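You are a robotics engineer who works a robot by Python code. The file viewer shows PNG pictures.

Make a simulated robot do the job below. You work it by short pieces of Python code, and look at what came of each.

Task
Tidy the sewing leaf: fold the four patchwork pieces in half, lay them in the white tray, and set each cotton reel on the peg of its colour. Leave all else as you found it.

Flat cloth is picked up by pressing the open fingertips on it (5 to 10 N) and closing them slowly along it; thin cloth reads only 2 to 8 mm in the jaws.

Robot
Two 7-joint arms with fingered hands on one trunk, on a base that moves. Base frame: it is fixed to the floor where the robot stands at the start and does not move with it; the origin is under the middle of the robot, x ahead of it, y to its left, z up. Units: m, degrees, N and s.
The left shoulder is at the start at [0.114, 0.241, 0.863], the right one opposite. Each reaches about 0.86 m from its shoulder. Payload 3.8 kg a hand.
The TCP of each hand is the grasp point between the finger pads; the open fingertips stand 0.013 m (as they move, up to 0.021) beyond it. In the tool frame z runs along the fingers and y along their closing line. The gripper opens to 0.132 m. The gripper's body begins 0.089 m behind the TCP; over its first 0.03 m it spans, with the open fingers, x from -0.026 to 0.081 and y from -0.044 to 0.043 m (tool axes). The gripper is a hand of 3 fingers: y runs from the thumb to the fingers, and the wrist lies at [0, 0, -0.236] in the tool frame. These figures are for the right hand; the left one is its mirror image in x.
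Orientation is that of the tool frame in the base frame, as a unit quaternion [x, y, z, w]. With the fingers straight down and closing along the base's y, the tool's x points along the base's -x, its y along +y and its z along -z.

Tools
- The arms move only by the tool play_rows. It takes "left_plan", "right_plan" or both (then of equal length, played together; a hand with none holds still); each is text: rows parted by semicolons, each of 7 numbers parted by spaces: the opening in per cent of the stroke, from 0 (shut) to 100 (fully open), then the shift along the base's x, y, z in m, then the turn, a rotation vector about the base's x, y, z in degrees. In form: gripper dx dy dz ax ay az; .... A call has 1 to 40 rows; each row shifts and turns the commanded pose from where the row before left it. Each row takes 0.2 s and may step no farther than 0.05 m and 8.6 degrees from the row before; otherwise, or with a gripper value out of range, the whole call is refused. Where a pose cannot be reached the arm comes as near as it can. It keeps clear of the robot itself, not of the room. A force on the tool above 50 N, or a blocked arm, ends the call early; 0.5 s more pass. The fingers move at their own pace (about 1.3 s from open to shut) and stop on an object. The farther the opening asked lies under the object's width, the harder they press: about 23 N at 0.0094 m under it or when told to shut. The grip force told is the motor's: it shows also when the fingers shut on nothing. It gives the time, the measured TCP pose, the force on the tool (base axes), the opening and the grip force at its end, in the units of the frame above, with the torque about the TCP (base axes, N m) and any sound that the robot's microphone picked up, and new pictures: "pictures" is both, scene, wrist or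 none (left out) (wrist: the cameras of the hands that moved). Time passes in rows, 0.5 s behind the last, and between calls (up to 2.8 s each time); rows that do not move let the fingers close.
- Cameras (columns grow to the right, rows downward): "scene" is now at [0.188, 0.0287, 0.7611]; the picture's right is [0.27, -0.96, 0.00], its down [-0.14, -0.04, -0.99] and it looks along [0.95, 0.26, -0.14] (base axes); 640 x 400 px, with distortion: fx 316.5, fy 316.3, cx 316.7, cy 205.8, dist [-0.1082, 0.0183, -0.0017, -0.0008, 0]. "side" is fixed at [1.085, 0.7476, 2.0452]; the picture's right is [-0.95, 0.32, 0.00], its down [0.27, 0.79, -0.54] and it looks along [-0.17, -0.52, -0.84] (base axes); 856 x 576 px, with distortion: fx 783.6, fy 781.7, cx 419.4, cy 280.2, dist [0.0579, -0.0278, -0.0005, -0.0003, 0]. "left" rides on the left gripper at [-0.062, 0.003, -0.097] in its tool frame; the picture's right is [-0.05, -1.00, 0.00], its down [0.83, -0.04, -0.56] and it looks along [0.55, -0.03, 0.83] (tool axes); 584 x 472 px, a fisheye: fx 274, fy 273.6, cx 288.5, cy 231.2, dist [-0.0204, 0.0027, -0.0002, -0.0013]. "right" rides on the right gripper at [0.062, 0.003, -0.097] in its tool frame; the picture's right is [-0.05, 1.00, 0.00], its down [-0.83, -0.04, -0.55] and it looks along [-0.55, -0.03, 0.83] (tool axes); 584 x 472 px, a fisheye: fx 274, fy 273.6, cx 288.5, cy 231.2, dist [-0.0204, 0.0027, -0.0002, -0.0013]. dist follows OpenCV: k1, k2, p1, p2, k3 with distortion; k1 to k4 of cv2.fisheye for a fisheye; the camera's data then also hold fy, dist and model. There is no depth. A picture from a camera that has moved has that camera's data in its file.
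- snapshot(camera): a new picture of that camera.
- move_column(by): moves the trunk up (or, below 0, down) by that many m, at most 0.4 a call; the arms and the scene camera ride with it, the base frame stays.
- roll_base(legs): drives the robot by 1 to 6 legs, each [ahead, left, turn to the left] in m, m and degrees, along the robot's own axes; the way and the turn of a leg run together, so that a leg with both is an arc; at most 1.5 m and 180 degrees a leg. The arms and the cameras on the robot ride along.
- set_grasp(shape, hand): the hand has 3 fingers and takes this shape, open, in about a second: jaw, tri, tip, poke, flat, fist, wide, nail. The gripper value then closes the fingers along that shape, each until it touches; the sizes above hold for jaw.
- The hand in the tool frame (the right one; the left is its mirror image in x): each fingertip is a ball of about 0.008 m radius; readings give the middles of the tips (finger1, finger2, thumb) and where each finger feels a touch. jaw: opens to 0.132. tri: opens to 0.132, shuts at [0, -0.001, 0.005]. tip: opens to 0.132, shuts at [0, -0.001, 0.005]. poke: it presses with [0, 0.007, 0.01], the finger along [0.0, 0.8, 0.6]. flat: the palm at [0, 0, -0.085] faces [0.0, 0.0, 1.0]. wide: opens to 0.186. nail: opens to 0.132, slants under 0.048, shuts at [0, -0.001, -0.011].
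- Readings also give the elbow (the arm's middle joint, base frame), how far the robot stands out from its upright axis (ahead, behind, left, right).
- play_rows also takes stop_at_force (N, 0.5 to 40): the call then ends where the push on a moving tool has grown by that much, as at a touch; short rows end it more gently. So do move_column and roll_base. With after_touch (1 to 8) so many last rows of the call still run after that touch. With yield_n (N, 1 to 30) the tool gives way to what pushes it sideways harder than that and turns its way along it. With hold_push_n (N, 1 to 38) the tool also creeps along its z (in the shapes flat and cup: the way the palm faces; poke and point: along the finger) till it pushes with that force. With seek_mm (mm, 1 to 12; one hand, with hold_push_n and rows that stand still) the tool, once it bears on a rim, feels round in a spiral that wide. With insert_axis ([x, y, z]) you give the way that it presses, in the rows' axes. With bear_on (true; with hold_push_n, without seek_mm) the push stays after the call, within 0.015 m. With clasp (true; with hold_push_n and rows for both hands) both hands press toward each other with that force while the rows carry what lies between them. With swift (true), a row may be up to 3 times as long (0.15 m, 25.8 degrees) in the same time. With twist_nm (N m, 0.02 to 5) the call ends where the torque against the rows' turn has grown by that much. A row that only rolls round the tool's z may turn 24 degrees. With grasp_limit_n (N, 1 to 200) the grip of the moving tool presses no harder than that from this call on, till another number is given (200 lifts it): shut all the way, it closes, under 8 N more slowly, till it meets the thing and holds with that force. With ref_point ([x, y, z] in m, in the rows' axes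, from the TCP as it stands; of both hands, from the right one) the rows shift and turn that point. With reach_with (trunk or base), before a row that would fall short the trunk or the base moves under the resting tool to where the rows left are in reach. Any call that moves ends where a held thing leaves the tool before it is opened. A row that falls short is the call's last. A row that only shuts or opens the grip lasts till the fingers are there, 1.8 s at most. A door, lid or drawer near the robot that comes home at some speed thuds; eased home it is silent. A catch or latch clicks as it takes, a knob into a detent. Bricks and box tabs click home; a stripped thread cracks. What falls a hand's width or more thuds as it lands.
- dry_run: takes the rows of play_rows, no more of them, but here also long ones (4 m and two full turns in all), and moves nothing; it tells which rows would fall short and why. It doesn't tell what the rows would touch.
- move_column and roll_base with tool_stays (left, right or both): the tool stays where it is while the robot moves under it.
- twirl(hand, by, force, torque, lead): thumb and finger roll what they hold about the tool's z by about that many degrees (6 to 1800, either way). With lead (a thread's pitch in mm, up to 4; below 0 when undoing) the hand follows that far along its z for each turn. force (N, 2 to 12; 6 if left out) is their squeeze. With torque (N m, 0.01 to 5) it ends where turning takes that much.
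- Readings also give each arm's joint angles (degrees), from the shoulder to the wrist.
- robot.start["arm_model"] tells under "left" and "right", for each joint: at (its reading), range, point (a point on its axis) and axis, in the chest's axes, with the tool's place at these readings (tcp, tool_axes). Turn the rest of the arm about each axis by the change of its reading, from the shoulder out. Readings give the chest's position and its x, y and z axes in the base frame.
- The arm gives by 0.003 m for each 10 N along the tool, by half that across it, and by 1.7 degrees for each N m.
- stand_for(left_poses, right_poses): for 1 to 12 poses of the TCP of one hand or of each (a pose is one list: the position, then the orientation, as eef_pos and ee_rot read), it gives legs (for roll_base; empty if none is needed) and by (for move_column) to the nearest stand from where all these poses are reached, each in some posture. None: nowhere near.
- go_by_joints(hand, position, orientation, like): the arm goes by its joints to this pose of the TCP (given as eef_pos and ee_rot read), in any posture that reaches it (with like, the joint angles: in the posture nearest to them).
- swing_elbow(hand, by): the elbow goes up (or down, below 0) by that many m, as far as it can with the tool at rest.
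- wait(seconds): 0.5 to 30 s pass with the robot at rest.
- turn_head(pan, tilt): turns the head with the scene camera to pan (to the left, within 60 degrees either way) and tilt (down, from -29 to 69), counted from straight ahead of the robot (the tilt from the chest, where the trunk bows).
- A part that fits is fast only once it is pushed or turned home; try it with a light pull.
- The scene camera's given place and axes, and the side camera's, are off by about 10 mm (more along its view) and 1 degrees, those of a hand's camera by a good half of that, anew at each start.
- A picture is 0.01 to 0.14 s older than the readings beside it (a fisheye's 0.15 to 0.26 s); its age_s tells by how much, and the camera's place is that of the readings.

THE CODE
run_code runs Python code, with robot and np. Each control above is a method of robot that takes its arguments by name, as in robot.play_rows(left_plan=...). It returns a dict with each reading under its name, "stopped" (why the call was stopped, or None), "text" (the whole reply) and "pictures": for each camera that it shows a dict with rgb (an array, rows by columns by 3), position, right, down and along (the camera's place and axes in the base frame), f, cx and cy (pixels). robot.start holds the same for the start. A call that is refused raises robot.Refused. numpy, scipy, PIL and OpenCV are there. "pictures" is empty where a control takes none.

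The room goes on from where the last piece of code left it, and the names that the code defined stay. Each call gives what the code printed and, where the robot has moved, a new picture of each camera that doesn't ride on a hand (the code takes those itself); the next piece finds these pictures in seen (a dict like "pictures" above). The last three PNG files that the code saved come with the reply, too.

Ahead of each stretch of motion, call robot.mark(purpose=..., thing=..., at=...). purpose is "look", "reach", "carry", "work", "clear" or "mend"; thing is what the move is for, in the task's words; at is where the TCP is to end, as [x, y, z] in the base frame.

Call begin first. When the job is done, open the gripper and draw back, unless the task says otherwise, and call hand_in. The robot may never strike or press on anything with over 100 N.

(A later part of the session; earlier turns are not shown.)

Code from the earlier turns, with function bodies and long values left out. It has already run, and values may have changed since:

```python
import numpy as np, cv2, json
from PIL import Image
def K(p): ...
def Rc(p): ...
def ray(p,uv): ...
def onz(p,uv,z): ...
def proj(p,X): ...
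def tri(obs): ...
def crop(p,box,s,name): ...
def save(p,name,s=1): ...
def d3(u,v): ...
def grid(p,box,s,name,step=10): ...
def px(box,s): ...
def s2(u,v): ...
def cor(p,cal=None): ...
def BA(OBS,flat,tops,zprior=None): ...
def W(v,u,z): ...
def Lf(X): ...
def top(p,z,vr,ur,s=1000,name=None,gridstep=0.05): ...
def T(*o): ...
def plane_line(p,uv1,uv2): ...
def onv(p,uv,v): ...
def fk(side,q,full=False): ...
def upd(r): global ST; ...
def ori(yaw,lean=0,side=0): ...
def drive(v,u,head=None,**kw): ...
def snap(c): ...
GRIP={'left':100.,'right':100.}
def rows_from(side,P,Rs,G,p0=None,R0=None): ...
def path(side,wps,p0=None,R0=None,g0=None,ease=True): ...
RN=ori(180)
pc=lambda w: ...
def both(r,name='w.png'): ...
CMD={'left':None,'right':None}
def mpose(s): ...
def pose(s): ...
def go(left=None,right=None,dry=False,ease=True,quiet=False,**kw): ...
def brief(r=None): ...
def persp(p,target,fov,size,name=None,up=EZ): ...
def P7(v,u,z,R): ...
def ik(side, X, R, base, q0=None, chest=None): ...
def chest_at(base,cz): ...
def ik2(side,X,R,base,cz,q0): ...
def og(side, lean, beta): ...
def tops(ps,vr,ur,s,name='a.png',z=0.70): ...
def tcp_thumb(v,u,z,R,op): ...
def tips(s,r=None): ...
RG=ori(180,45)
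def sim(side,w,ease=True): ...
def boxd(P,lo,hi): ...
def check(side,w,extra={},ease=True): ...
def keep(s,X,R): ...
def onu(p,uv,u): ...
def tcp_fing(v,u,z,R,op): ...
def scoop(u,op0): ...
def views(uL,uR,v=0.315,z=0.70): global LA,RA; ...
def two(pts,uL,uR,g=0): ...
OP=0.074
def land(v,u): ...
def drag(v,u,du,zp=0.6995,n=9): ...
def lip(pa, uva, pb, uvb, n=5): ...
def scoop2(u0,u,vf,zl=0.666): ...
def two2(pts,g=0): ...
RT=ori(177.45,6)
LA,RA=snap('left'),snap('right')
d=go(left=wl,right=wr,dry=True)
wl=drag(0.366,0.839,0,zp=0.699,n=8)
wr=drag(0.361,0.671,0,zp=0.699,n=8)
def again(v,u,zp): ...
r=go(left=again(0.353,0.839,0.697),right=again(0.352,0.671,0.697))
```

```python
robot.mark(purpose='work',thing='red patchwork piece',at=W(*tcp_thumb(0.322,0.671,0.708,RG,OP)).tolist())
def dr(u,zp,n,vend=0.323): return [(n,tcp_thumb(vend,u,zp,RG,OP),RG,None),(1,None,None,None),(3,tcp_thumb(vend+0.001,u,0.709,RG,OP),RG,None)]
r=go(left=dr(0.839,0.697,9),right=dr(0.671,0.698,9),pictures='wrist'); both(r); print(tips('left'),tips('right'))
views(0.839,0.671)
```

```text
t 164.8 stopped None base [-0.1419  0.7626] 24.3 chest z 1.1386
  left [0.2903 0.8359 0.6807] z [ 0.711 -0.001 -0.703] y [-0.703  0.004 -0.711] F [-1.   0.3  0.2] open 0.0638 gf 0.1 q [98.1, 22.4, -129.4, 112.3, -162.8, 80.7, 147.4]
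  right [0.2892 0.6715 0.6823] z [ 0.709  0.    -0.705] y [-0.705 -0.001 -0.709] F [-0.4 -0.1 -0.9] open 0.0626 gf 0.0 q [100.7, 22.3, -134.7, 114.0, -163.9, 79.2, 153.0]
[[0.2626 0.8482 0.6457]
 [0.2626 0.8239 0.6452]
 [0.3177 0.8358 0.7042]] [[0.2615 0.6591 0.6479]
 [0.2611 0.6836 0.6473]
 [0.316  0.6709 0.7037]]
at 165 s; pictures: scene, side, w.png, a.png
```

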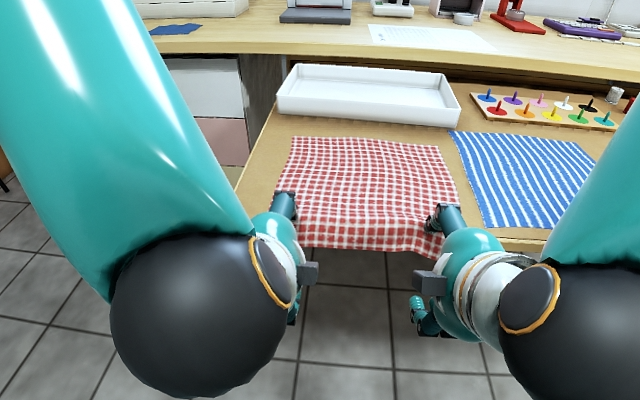

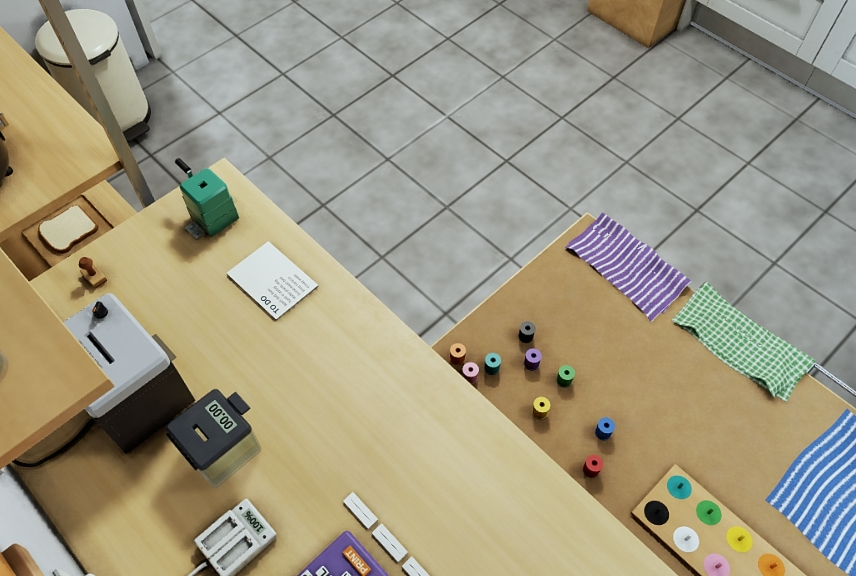

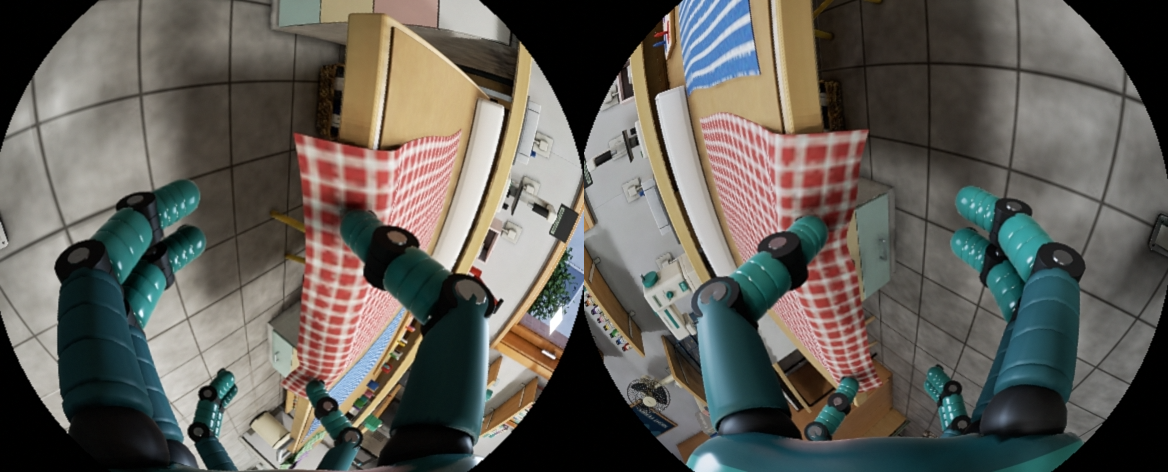

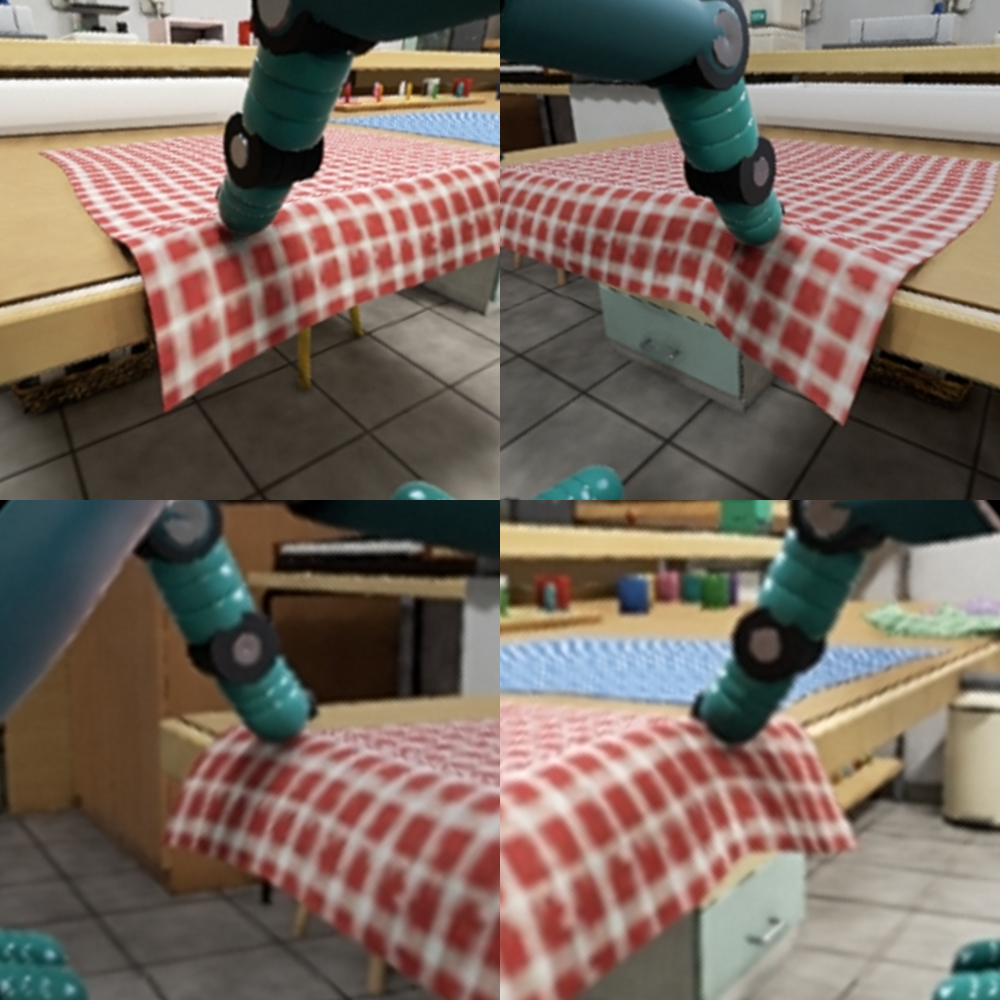

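```python
print(T((LA,(295,133)),(RA,(297,385))),T((RA,(284,128)),(LA,(283,387))))
def scoop3(u,vf,zl=0.650):
    o=(0.719-zl)/0.707-0.0165
    return [(3,tcp_thumb(0.330,u,0.719,RG,0.078),RG,pc(0.078)),(6,tcp_fing(0.317,u,zl,RG,o),RG,pc(o)),(4,tcp_fing(0.305,u,0.674,RG,0.042),RG,pc(0.042)),(4,tcp_fing(vf,u,0.696,RG,0.014),RG,pc(0.014))]
GRIP.update(left=pc(0.066),right=pc(0.066))
wl=scoop3(0.838,0.298); wr=scoop3(0.670,0.295)
check('left',wl); check('right',wr)
d=go(left=wl,right=wr,dry=True); assert 'every row' in d['text']
robot.mark(purpose='reach',thing='red patchwork piece',at=W(*wr[-1][1]).tolist())
r=go(left=wl,right=wr,pictures='wrist'); both(r); print(tips('left'),tips('right'))
views(0.838,0.67,0.305)
```

```text
(array([0.3022, 0.8717, 0.6699]), [array([0.4, 0. ]), array([0.1, 0. ])]) (array([0.304 , 0.6304, 0.6672]), [array([-4.4,  0.3]), array([-1.9, -0.1])])
left rows 17 max step 0.013 0.0 {('fing', 'leaf'): (0.0095, 12), ('thumb', 'leaf'): (0.0025, 0)}
right rows 17 max step 0.013 0.0 {('fing', 'leaf'): (0.0095, 12), ('thumb', 'leaf'): (0.0025, 0)}
DRY every row is in reach
t 169.2 stopped None base [-0.1418  0.7626] 24.4 chest z 1.1384
  left [0.3056 0.8357 0.7117] z [ 0.711 -0.001 -0.703] y [-0.703  0.004 -0.711] F [ 0.   0.1 -0.4] open 0.0201 gf 5.5 q [102.7, 25.0, -128.0, 115.2, -160.0, 79.1, 145.9]
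  right [0.3029 0.6706 0.7094] z [ 0.708  0.003 -0.707] y [-0.707  0.001 -0.708] F [ 0.2 -0.6 -0.3] open 0.0192 gf 6.5 q [101.7, 28.3, -129.4, 117.7, -163.3, 79.5, 146.5]
[[0.2971 0.848  0.6978]
 [0.2966 0.8247 0.6968]
 [0.3181 0.8359 0.7205]] [[0.2947 0.6585 0.6936]
 [0.2938 0.6827 0.693 ]
 [0.3181 0.6703 0.7188]]
at 169 s; pictures: scene, side, w.png, a.png
```

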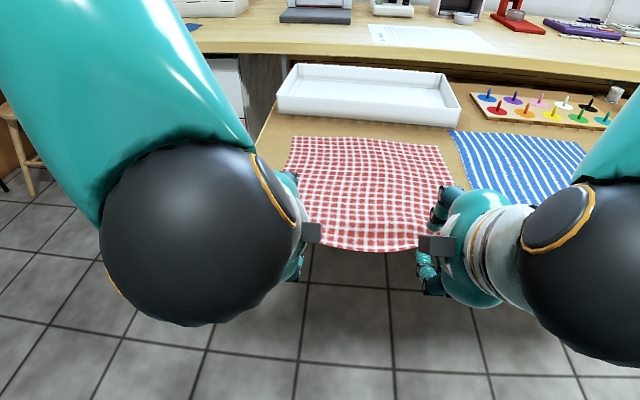

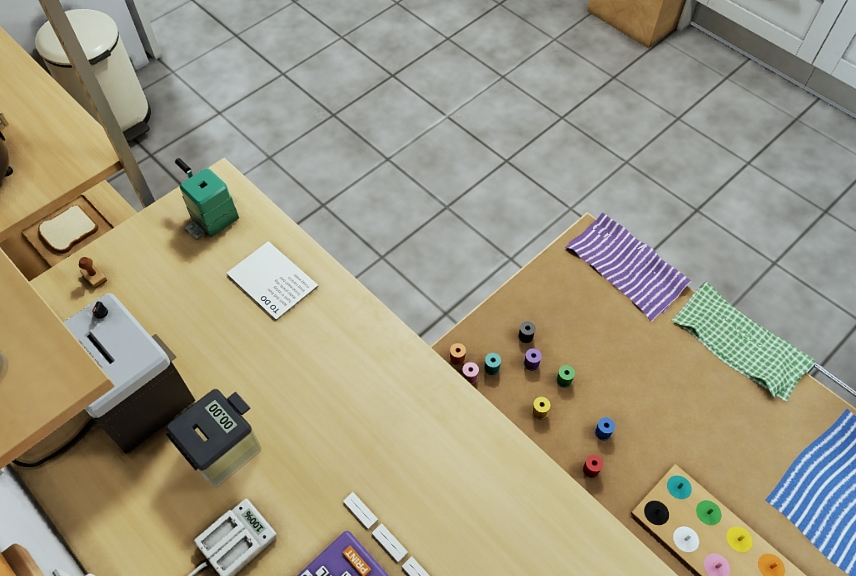

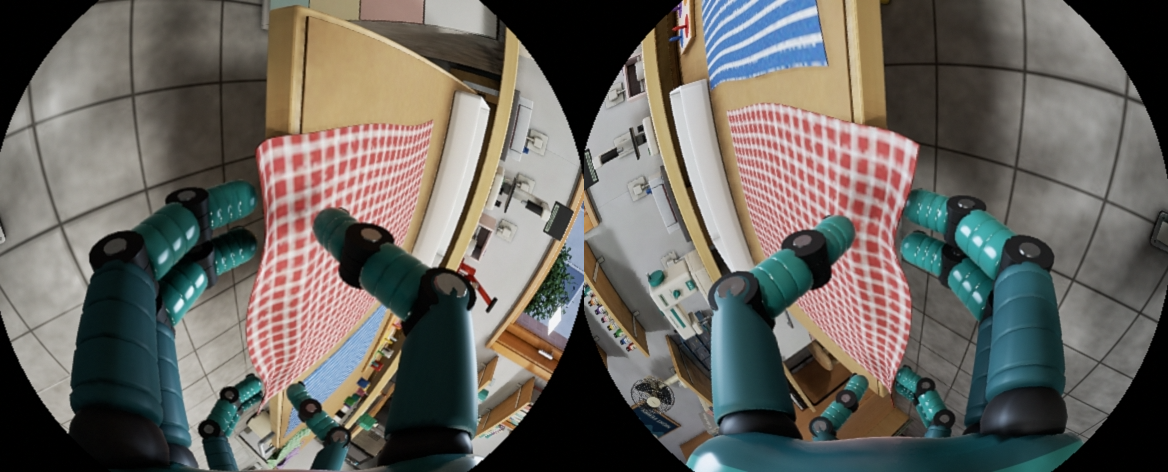

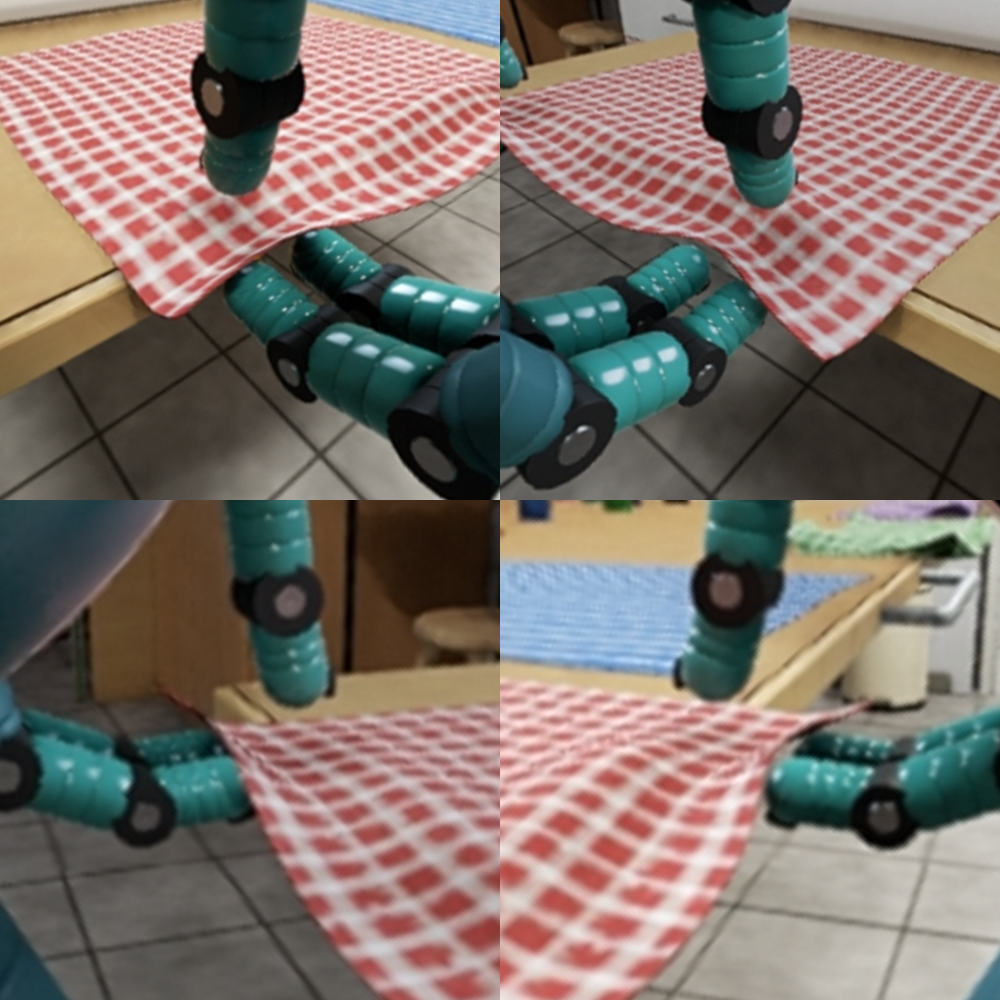

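```python
def fin(u,vf): return [(3,tcp_fing(vf,u,0.693,RG,0.016),RG,pc(0.016)),(2,tcp_fing(vf,u,0.696,RG,0.0),RG,0),(2,None,None,0)]
r=go(left=fin(0.838,0.308),right=fin(0.670,0.307),pictures='wrist'); both(r); print(tips('left'),tips('right'))
views(0.838,0.67,0.305)
```

```text
t 171.2 stopped None base [-0.1418  0.7626] 24.4 chest z 1.1384
  left [0.3094 0.8354 0.7066] z [ 0.711 -0.001 -0.703] y [-0.703  0.004 -0.711] F [-0.1 -0.2  0.2] open 0.0 gf 13.1 q [102.0, 25.0, -127.9, 113.9, -160.4, 78.4, 145.2]
  right [0.31   0.6711 0.7054] z [ 0.708  0.003 -0.707] y [-0.707  0.001 -0.708] F [-0.2  0.1 -0.4] open 0.0 gf 16.1 q [101.0, 28.4, -129.2, 115.8, -163.6, 78.2, 145.6]
[[0.3095 0.8467 0.6969]
 [0.3101 0.8235 0.6964]
 [0.3187 0.8355 0.7073]] [[0.31   0.6593 0.697 ]
 [0.31   0.6831 0.6962]
 [0.3182 0.6711 0.7053]]
at 172 s; pictures: scene, side, w.png, a.png
```

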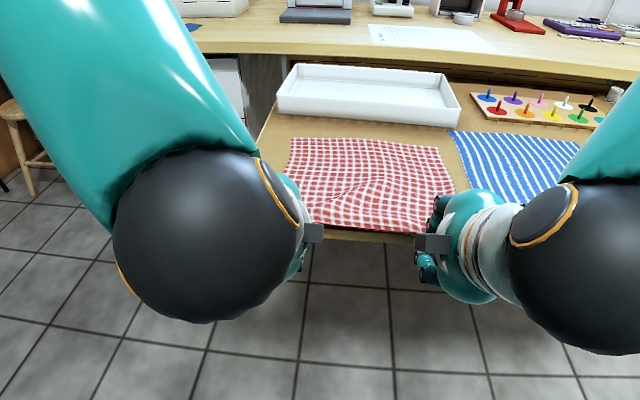

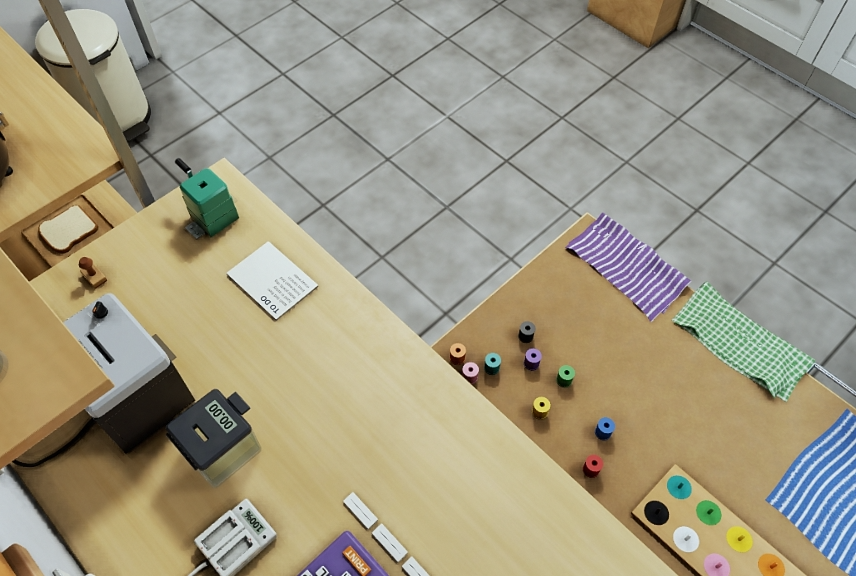

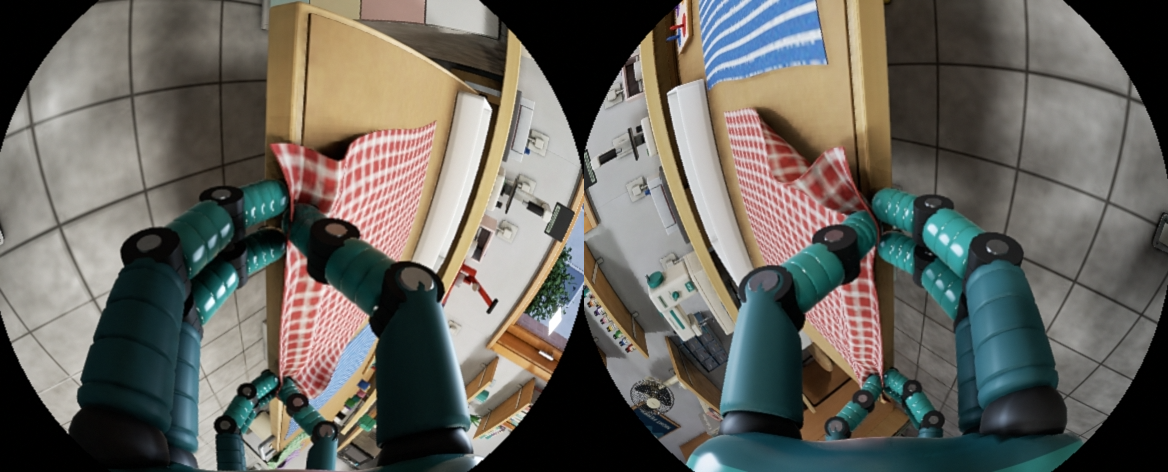

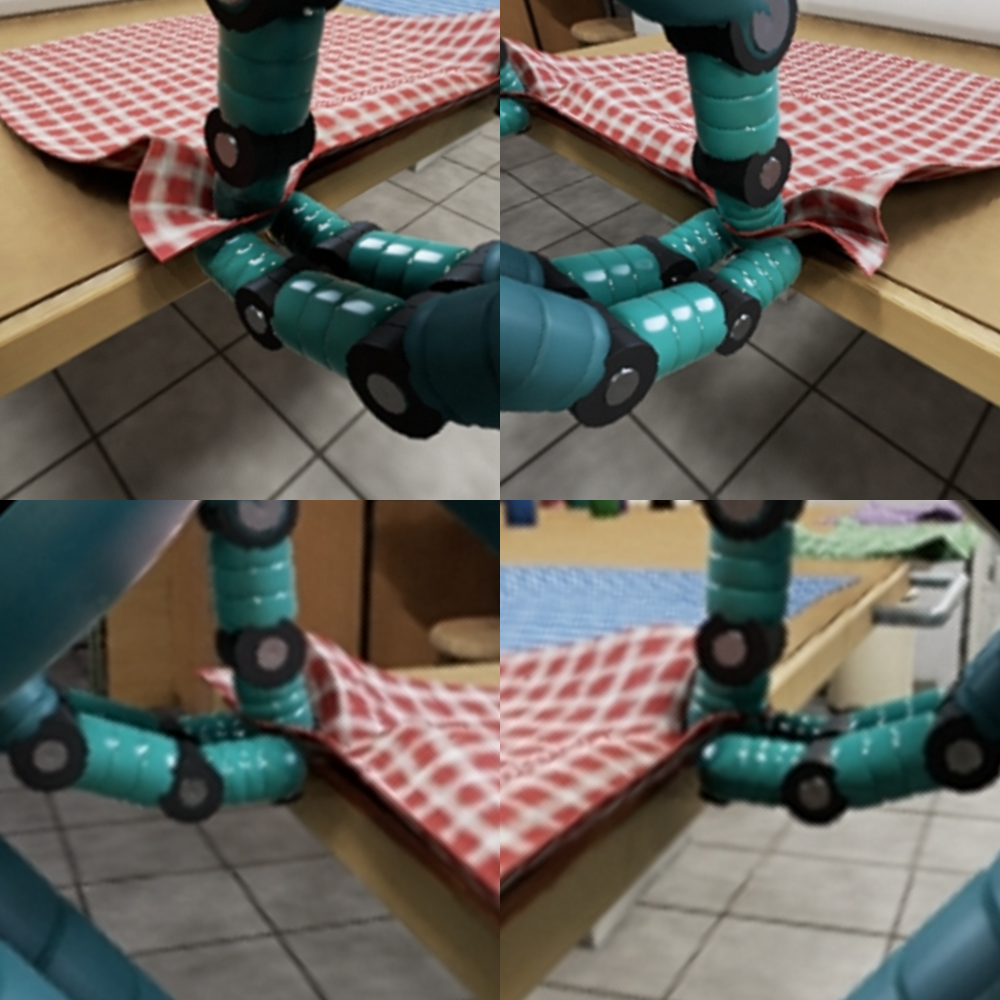

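```python
pl=two2([(3,0.306,0.837,0.674,0.714,45),(7,0.294,0.853,0.691,0.785,32),(8,0.268,0.867,0.705,0.858,18)])
d=go(**pl,dry=True); assert 'every row' in d['text']
robot.mark(purpose='work',thing='red patchwork piece',at=W(0.268,0.705,0.858).tolist())
r=go(**pl,pictures='wrist'); both(r)
LA,RA=snap('left'),snap('right')
tops([LA,RA],(0.28,0.52),(0.58,0.96),1700,z=0.698)
```

```text
DRY every row is in reach
t 176.3 stopped stopped in row 15 (left hand): the force on the tool passed its limit at 52 N (the readings are from after the stop); the commanded pose is now the measured one base [-0.1419  0.7627] 24.4 chest z 1.1379
  left [0.2879 0.8262 0.8086] z [ 0.434 -0.041 -0.9  ] y [-0.9    0.005 -0.435] F [  3.  -13.2  -7.8] open 0.0 gf 23.0 q [122.0, 38.8, -121.0, 126.0, -130.5, 57.5, 128.9]
  right [0.2856 0.6959 0.8157] z [ 0.451 -0.003 -0.893] y [-0.893 -0.002 -0.451] F [-0.6  0.5 -0.6] open 0.0 gf 23.0 q [122.1, 38.5, -119.3, 126.8, -128.3, 61.7, 128.8]
  > stops so far: 1, the hardest at 52 N
  > stopped in row 15 (left hand): the force on the tool passed its limit at 52 N (the readings are from after the stop); the commanded pose is now the measured one
at 177 s; hardest force stop 52 N; pictures: scene, side, w.png, a.png
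```

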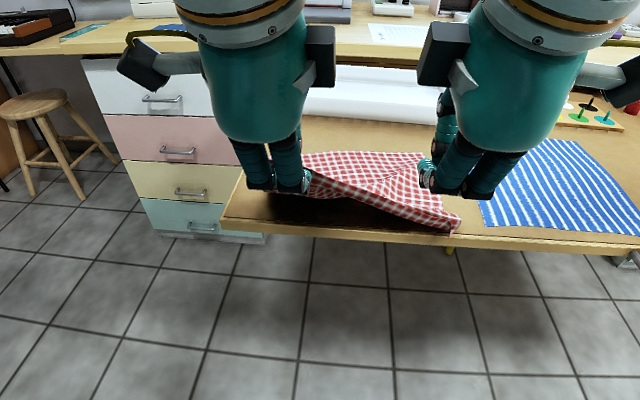

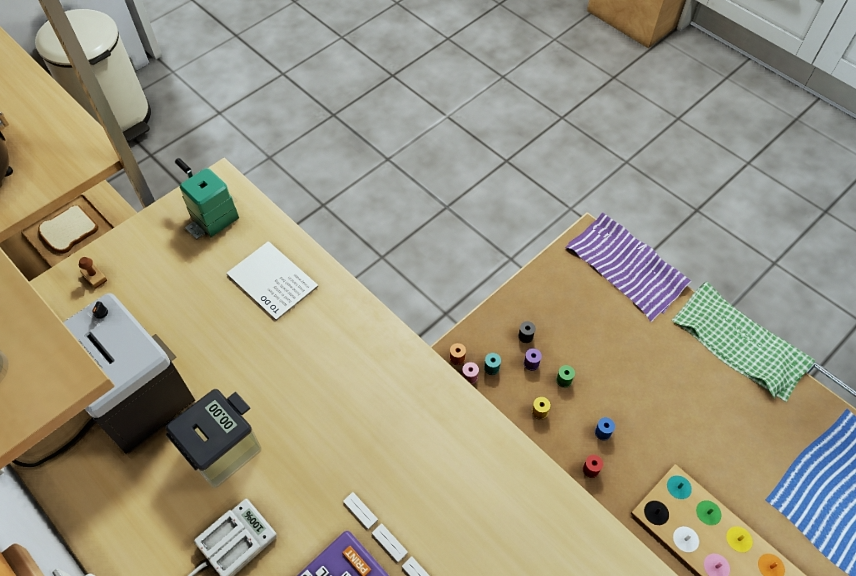

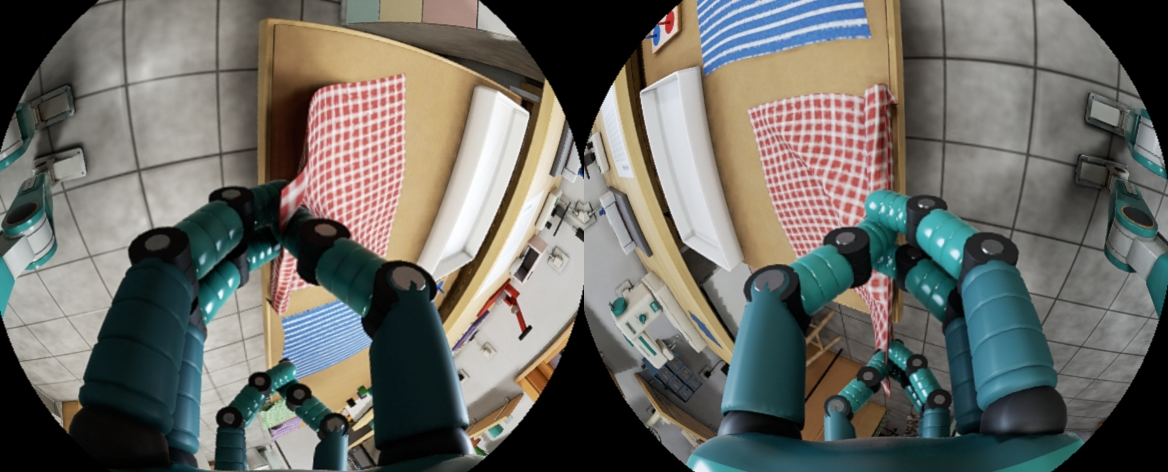

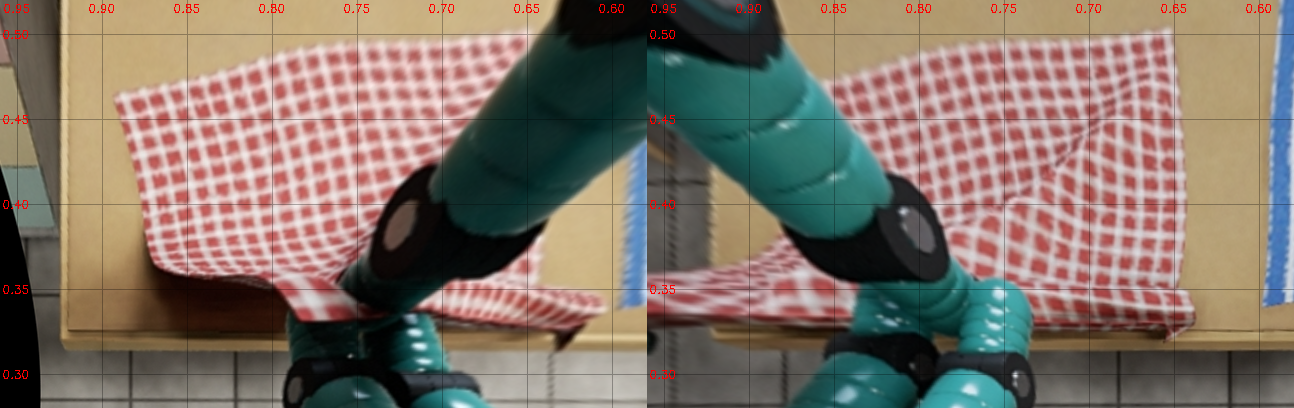

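```python
robot.mark(purpose='mend',thing='red patchwork piece',at=W(0.292,0.815,0.785).tolist())
CMD.update(left=None,right=None)
r=go(left=[(5,(0.292,0.822,0.78),ori(180,30),0),(2,None,None,0)],pictures='wrist')
LA,RA=snap('left'),snap('right'); SS=snap('scene')
Image.fromarray(np.hstack([persp(RA,W(0.325,0.645,0.70),25,650),persp(SS,W(0.325,0.645,0.70),12,650)])).save('a.png')
both({'pictures':{'left':LA,'right':RA}})
```

```text
t 178.9 stopped None base [-0.1418  0.7626] 24.4 chest z 1.1385
  left [0.2919 0.8245 0.7818] z [ 0.498  0.007 -0.867] y [-0.867 -0.004 -0.498] F [-0.  -0.1  0.1] open 0.0 gf 23.2 q [117.5, 33.0, -121.8, 123.0, -135.9, 63.9, 134.7]
  right [0.2868 0.6969 0.8163] z [ 0.451 -0.006 -0.893] y [-0.893 -0.004 -0.451] F [-0.1 -0.2 -0. ] open 0.0 gf 22.7 q [121.7, 38.3, -119.4, 126.5, -128.5, 61.5, 128.7]
  > stops so far: 1, the hardest at 52 N
at 179 s; pictures: scene, side, a.png, w.png
```

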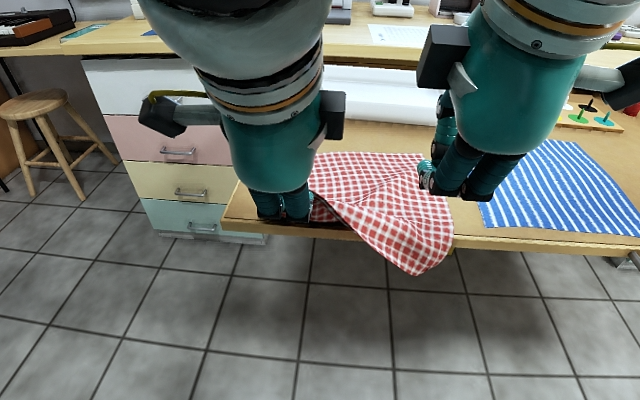

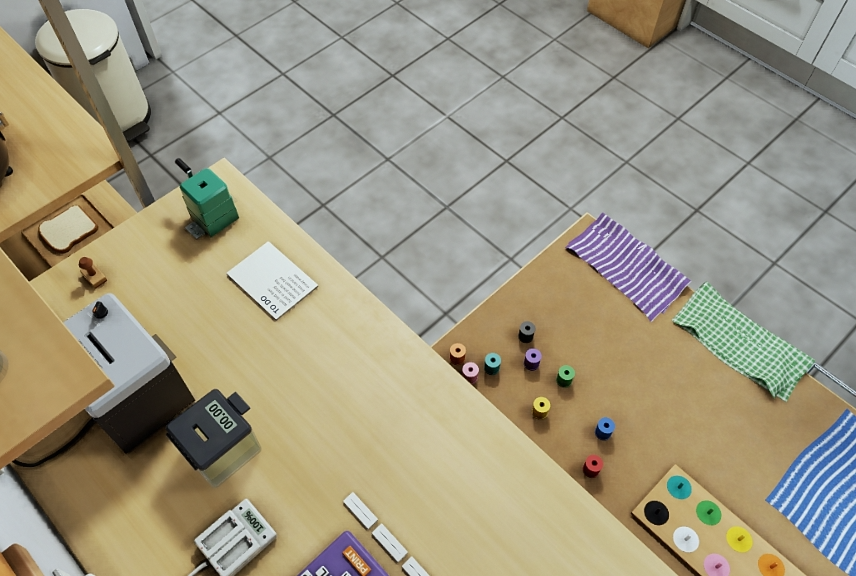

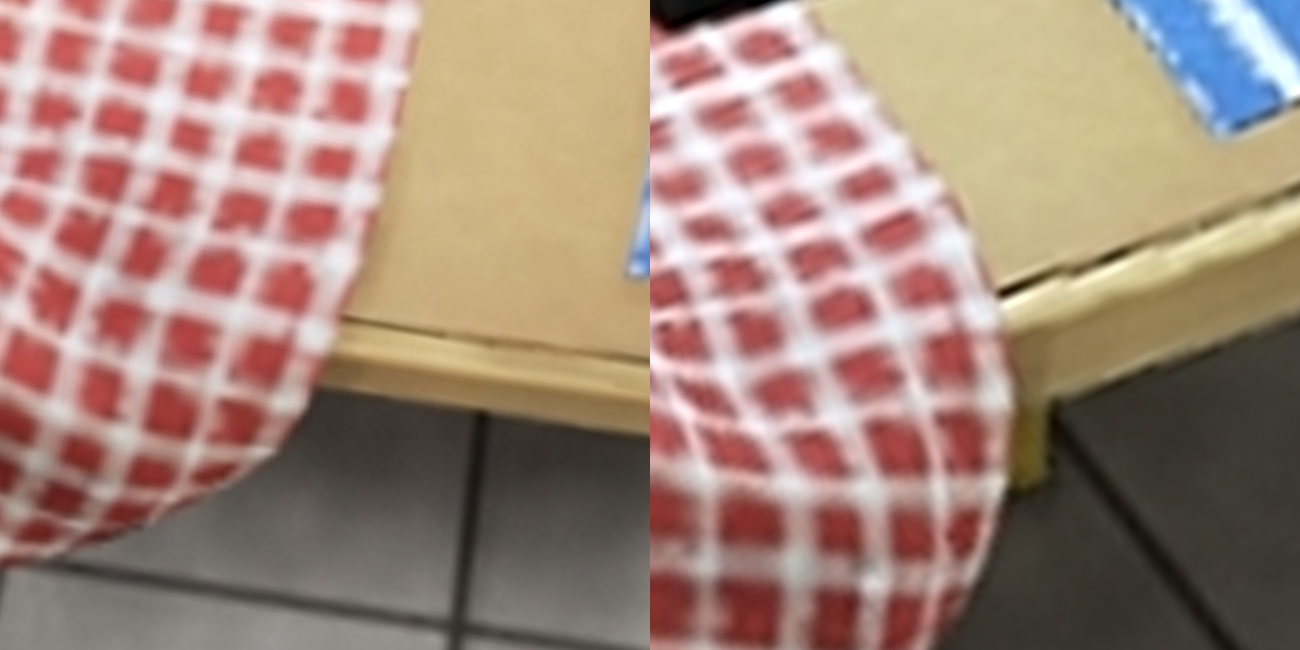

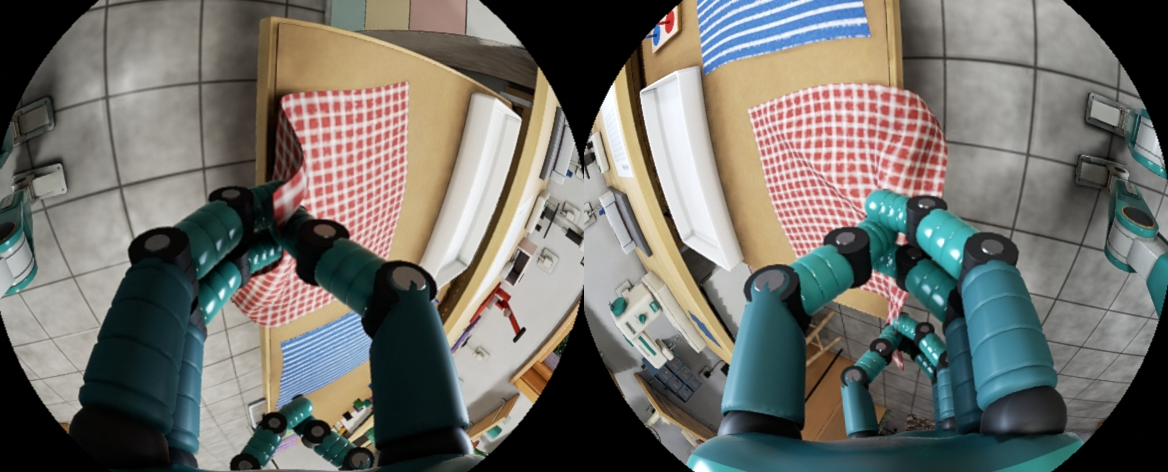

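```python
crop(SS,(280,130,480,290),5,'a.png'); crop(LA,(200,160,380,400),4,'b.png'); crop(RA,(230,60,390,340),4,'c.png')
print(T((SS,(416,276)),(LA,(233,298))))
for v in (0.29,0.30,0.31): print(v,onv(SS,[(416,276),(380,254),(345,222),(453,245)],v).round(3).tolist())
```

```text
(array([0.2907, 0.6814, 0.6721]), [array([ 2.2, -4.4]), array([-4.9, -2.7])])
0.29 [[0.29, 0.682, 0.664], [0.29, 0.73, 0.7], [0.29, 0.772, 0.746], [0.29, 0.656, 0.723]]
0.3 [[0.3, 0.678, 0.651], [0.3, 0.728, 0.688], [0.3, 0.772, 0.736], [0.3, 0.65, 0.712]]
0.31 [[0.31, 0.674, 0.637], [0.31, 0.726, 0.676], [0.31, 0.772, 0.726], [0.31, 0.645, 0.701]]
at 179 s; pictures: a.png, b.png, c.png
```

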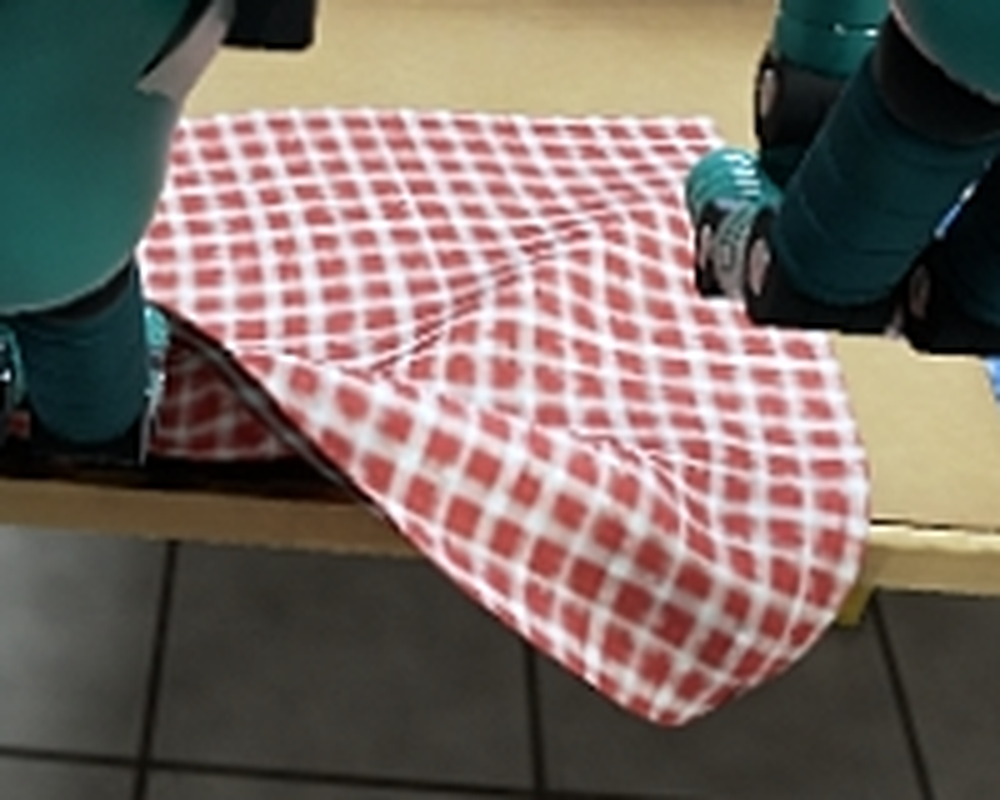

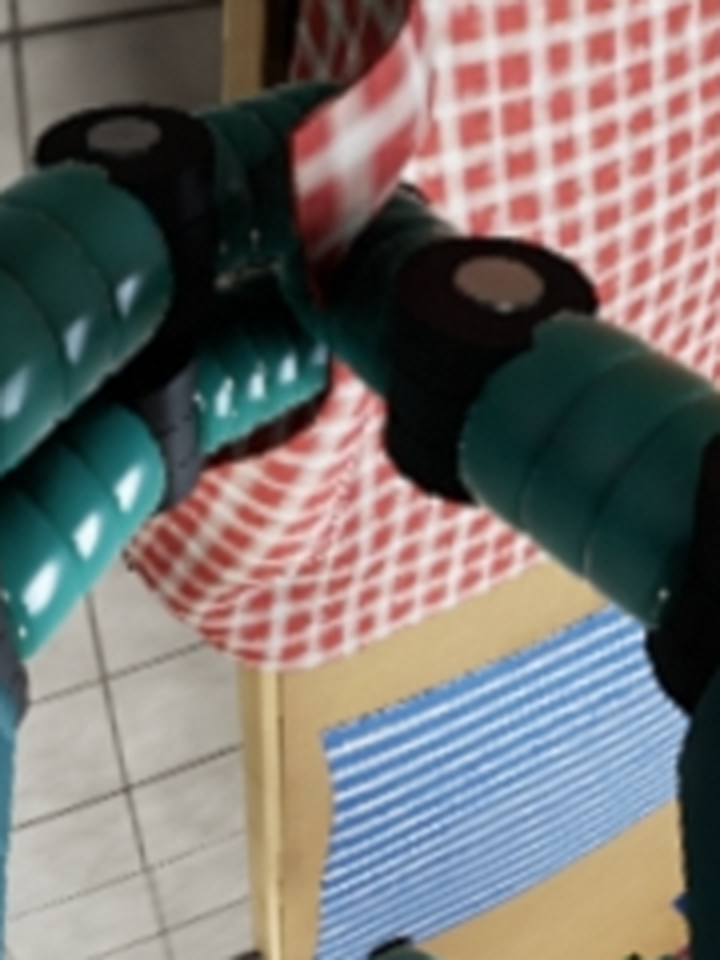

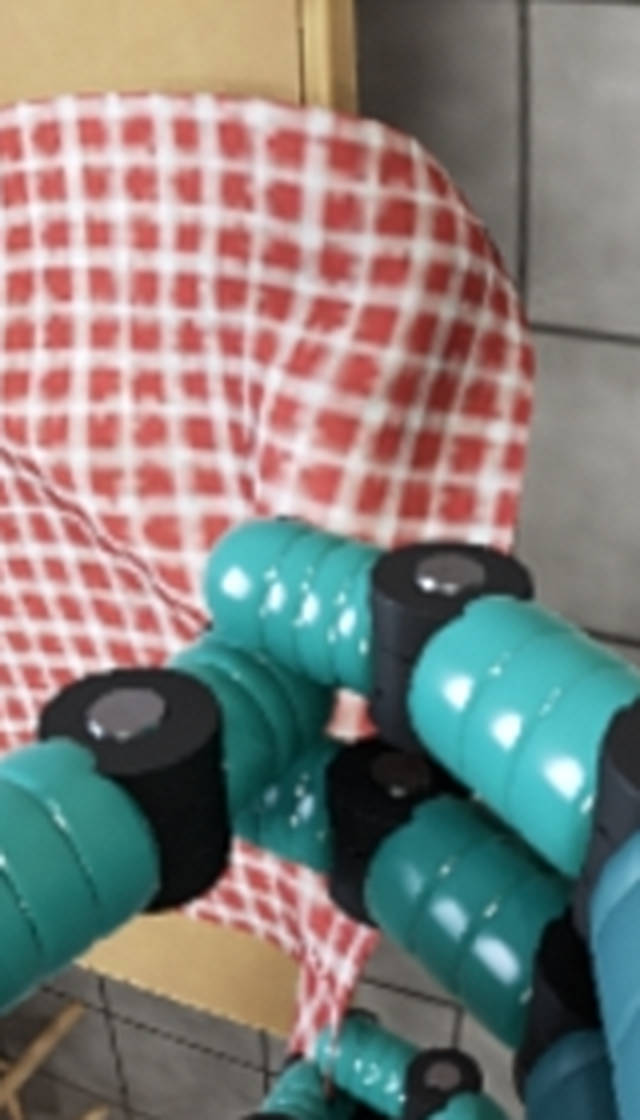

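```python
w=[(8,tcp_fing(0.235,0.685,0.70,RG,0.12),RG,pc(0.12)),(6,tcp_fing(0.245,0.69,0.64,RG,0.12),RG,pc(0.12))]
check('right',w); d=go(right=w,dry=True); assert 'every row' in d['text']
robot.mark(purpose='mend',thing='red patchwork piece',at=W(*w[-1][1]).tolist())
r=go(right=w); print(tips('right'))
LB,RB=snap('left'),snap('right'); SB=snap('scene')
Image.fromarray(np.hstack([persp(RB,W(0.30,0.69,0.69),70,650),persp(LB,W(0.30,0.69,0.69),40,650)])).save('a.png')
both({'pictures':{'left':LB,'right':RB}})
```

```text
right rows 14 max step 0.013 3.3 {}
DRY every row is in reach
t 185.0 stopped None base [-0.1418  0.7626] 24.4 chest z 1.139
  left [0.291  0.8242 0.7808] z [ 0.501  0.008 -0.866] y [-0.866 -0.001 -0.501] F [ 0.2 -0.4  0.7] open 0.0 gf 23.1 q [117.6, 33.1, -121.7, 123.0, -135.8, 63.9, 134.6]
  right [0.2892 0.6881 0.6916] z [ 0.703  0.008 -0.711] y [-0.711  0.004 -0.703] F [ 0.3 -0.1 -0.4] open 0.1192 gf 0.2 q [100.0, 23.5, -129.8, 114.8, -162.2, 80.4, 148.5]
  > stops so far: 1, the hardest at 52 N
[[0.2446 0.6764 0.6401]
 [0.2438 0.7    0.6406]
 [0.3408 0.6883 0.7366]]
at 185 s; pictures: scene, side, a.png, w.png
```

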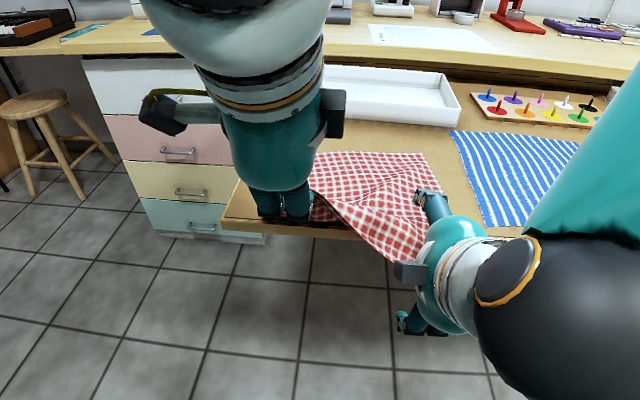

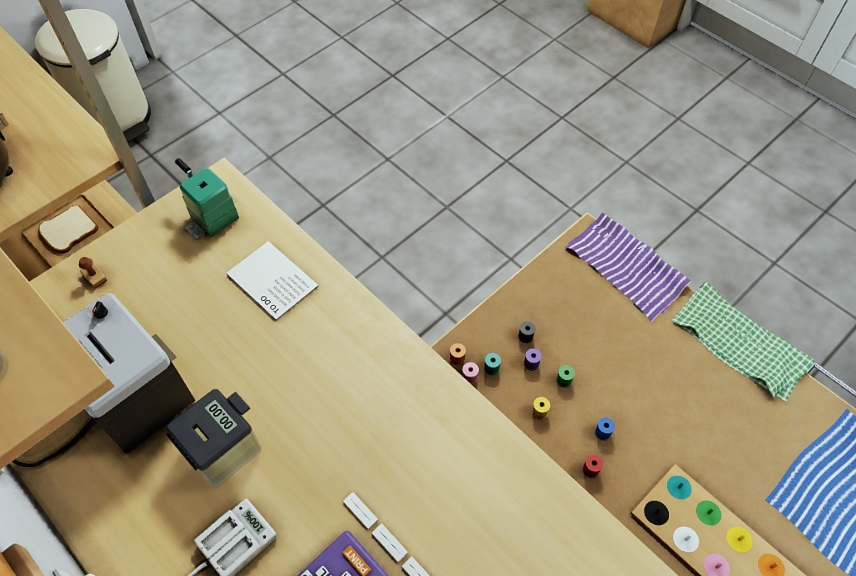

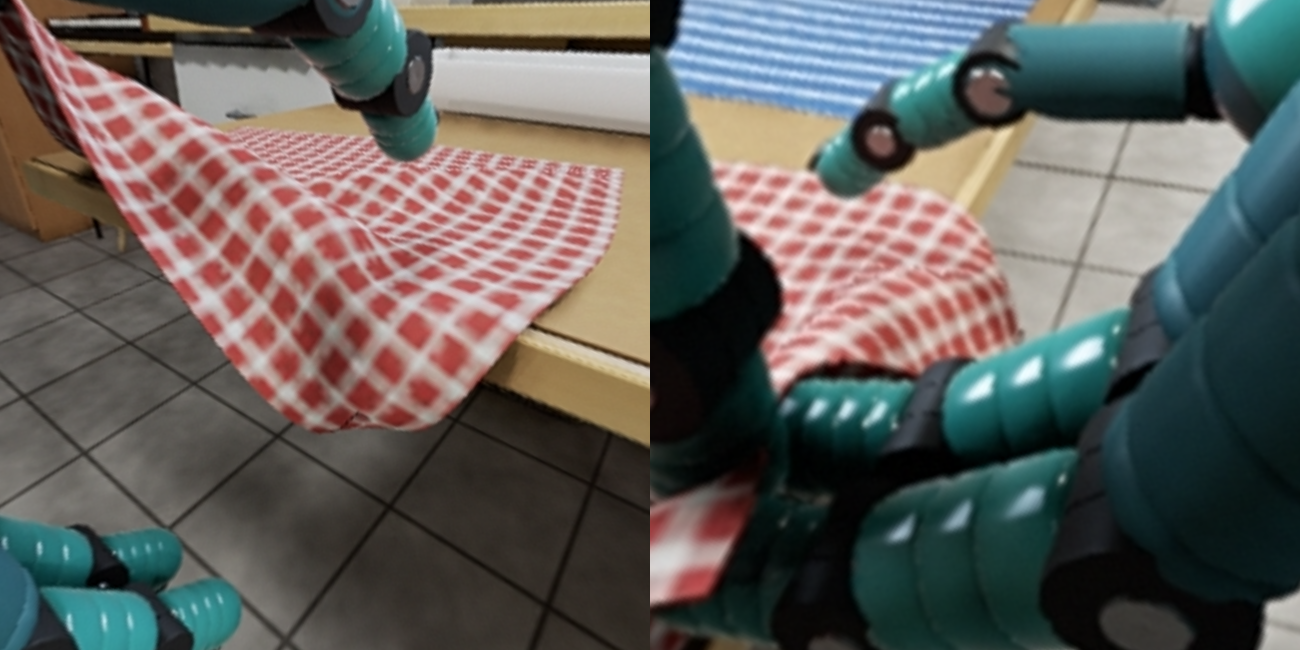

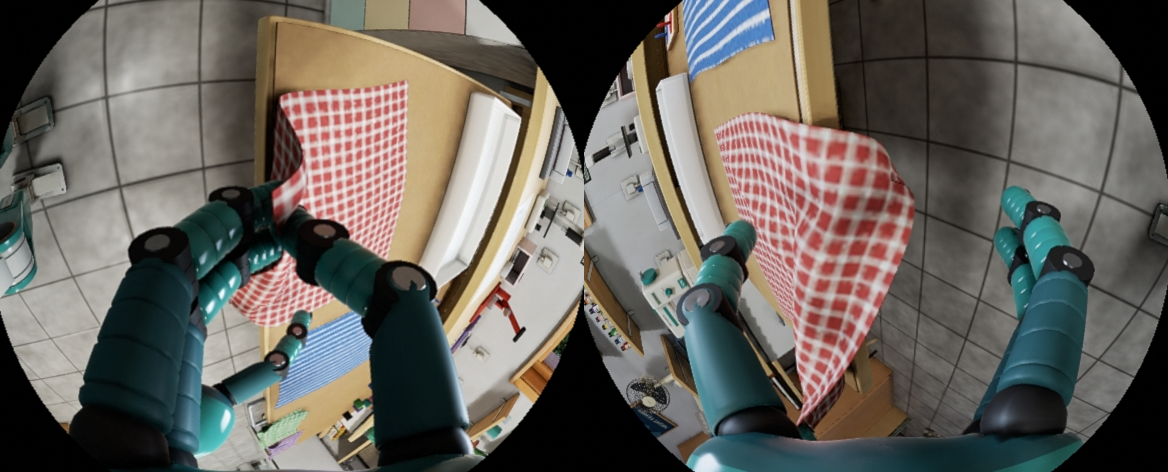

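```python
Image.fromarray(np.hstack([persp(RB,W(0.288,0.675,0.675),30,700),persp(SS,W(0.288,0.68,0.672),12,700)])).save('a.png')
print(T((RB,(328,197)),(SS,(416,276)),(LA,(233,298))))
lip(RB,[(329,205),(322,240),(300,285),(270,330)],SS,[(416,276),(400,267),(380,254),(357,234),(335,212)])
lip(RB,[(310,165),(292,138),(260,128)],SS,[(416,276),(432,268),(447,256),(453,245),(454,232)])
```

```text
(array([0.2888, 0.681 , 0.6699]), [array([-11. ,  -1.3]), array([ 2.2, -1.9]), array([-7.3, -3.3])])
(329, 205) [0.2824 0.6845 0.6687] 3.0
(322, 240) [0.272  0.6899 0.6872] 0.7
(300, 285) [0.2748 0.7097 0.6988] 0.1
(270, 330) [0.2831 0.7372 0.7136] 0.0
(310, 165) [0.2988 0.6696 0.6628] 0.1
(292, 138) [0.3072 0.656  0.6661] 0.0
(260, 128) [0.3079 0.647  0.685 ] 0.0
at 185 s; pictures: a.png
```

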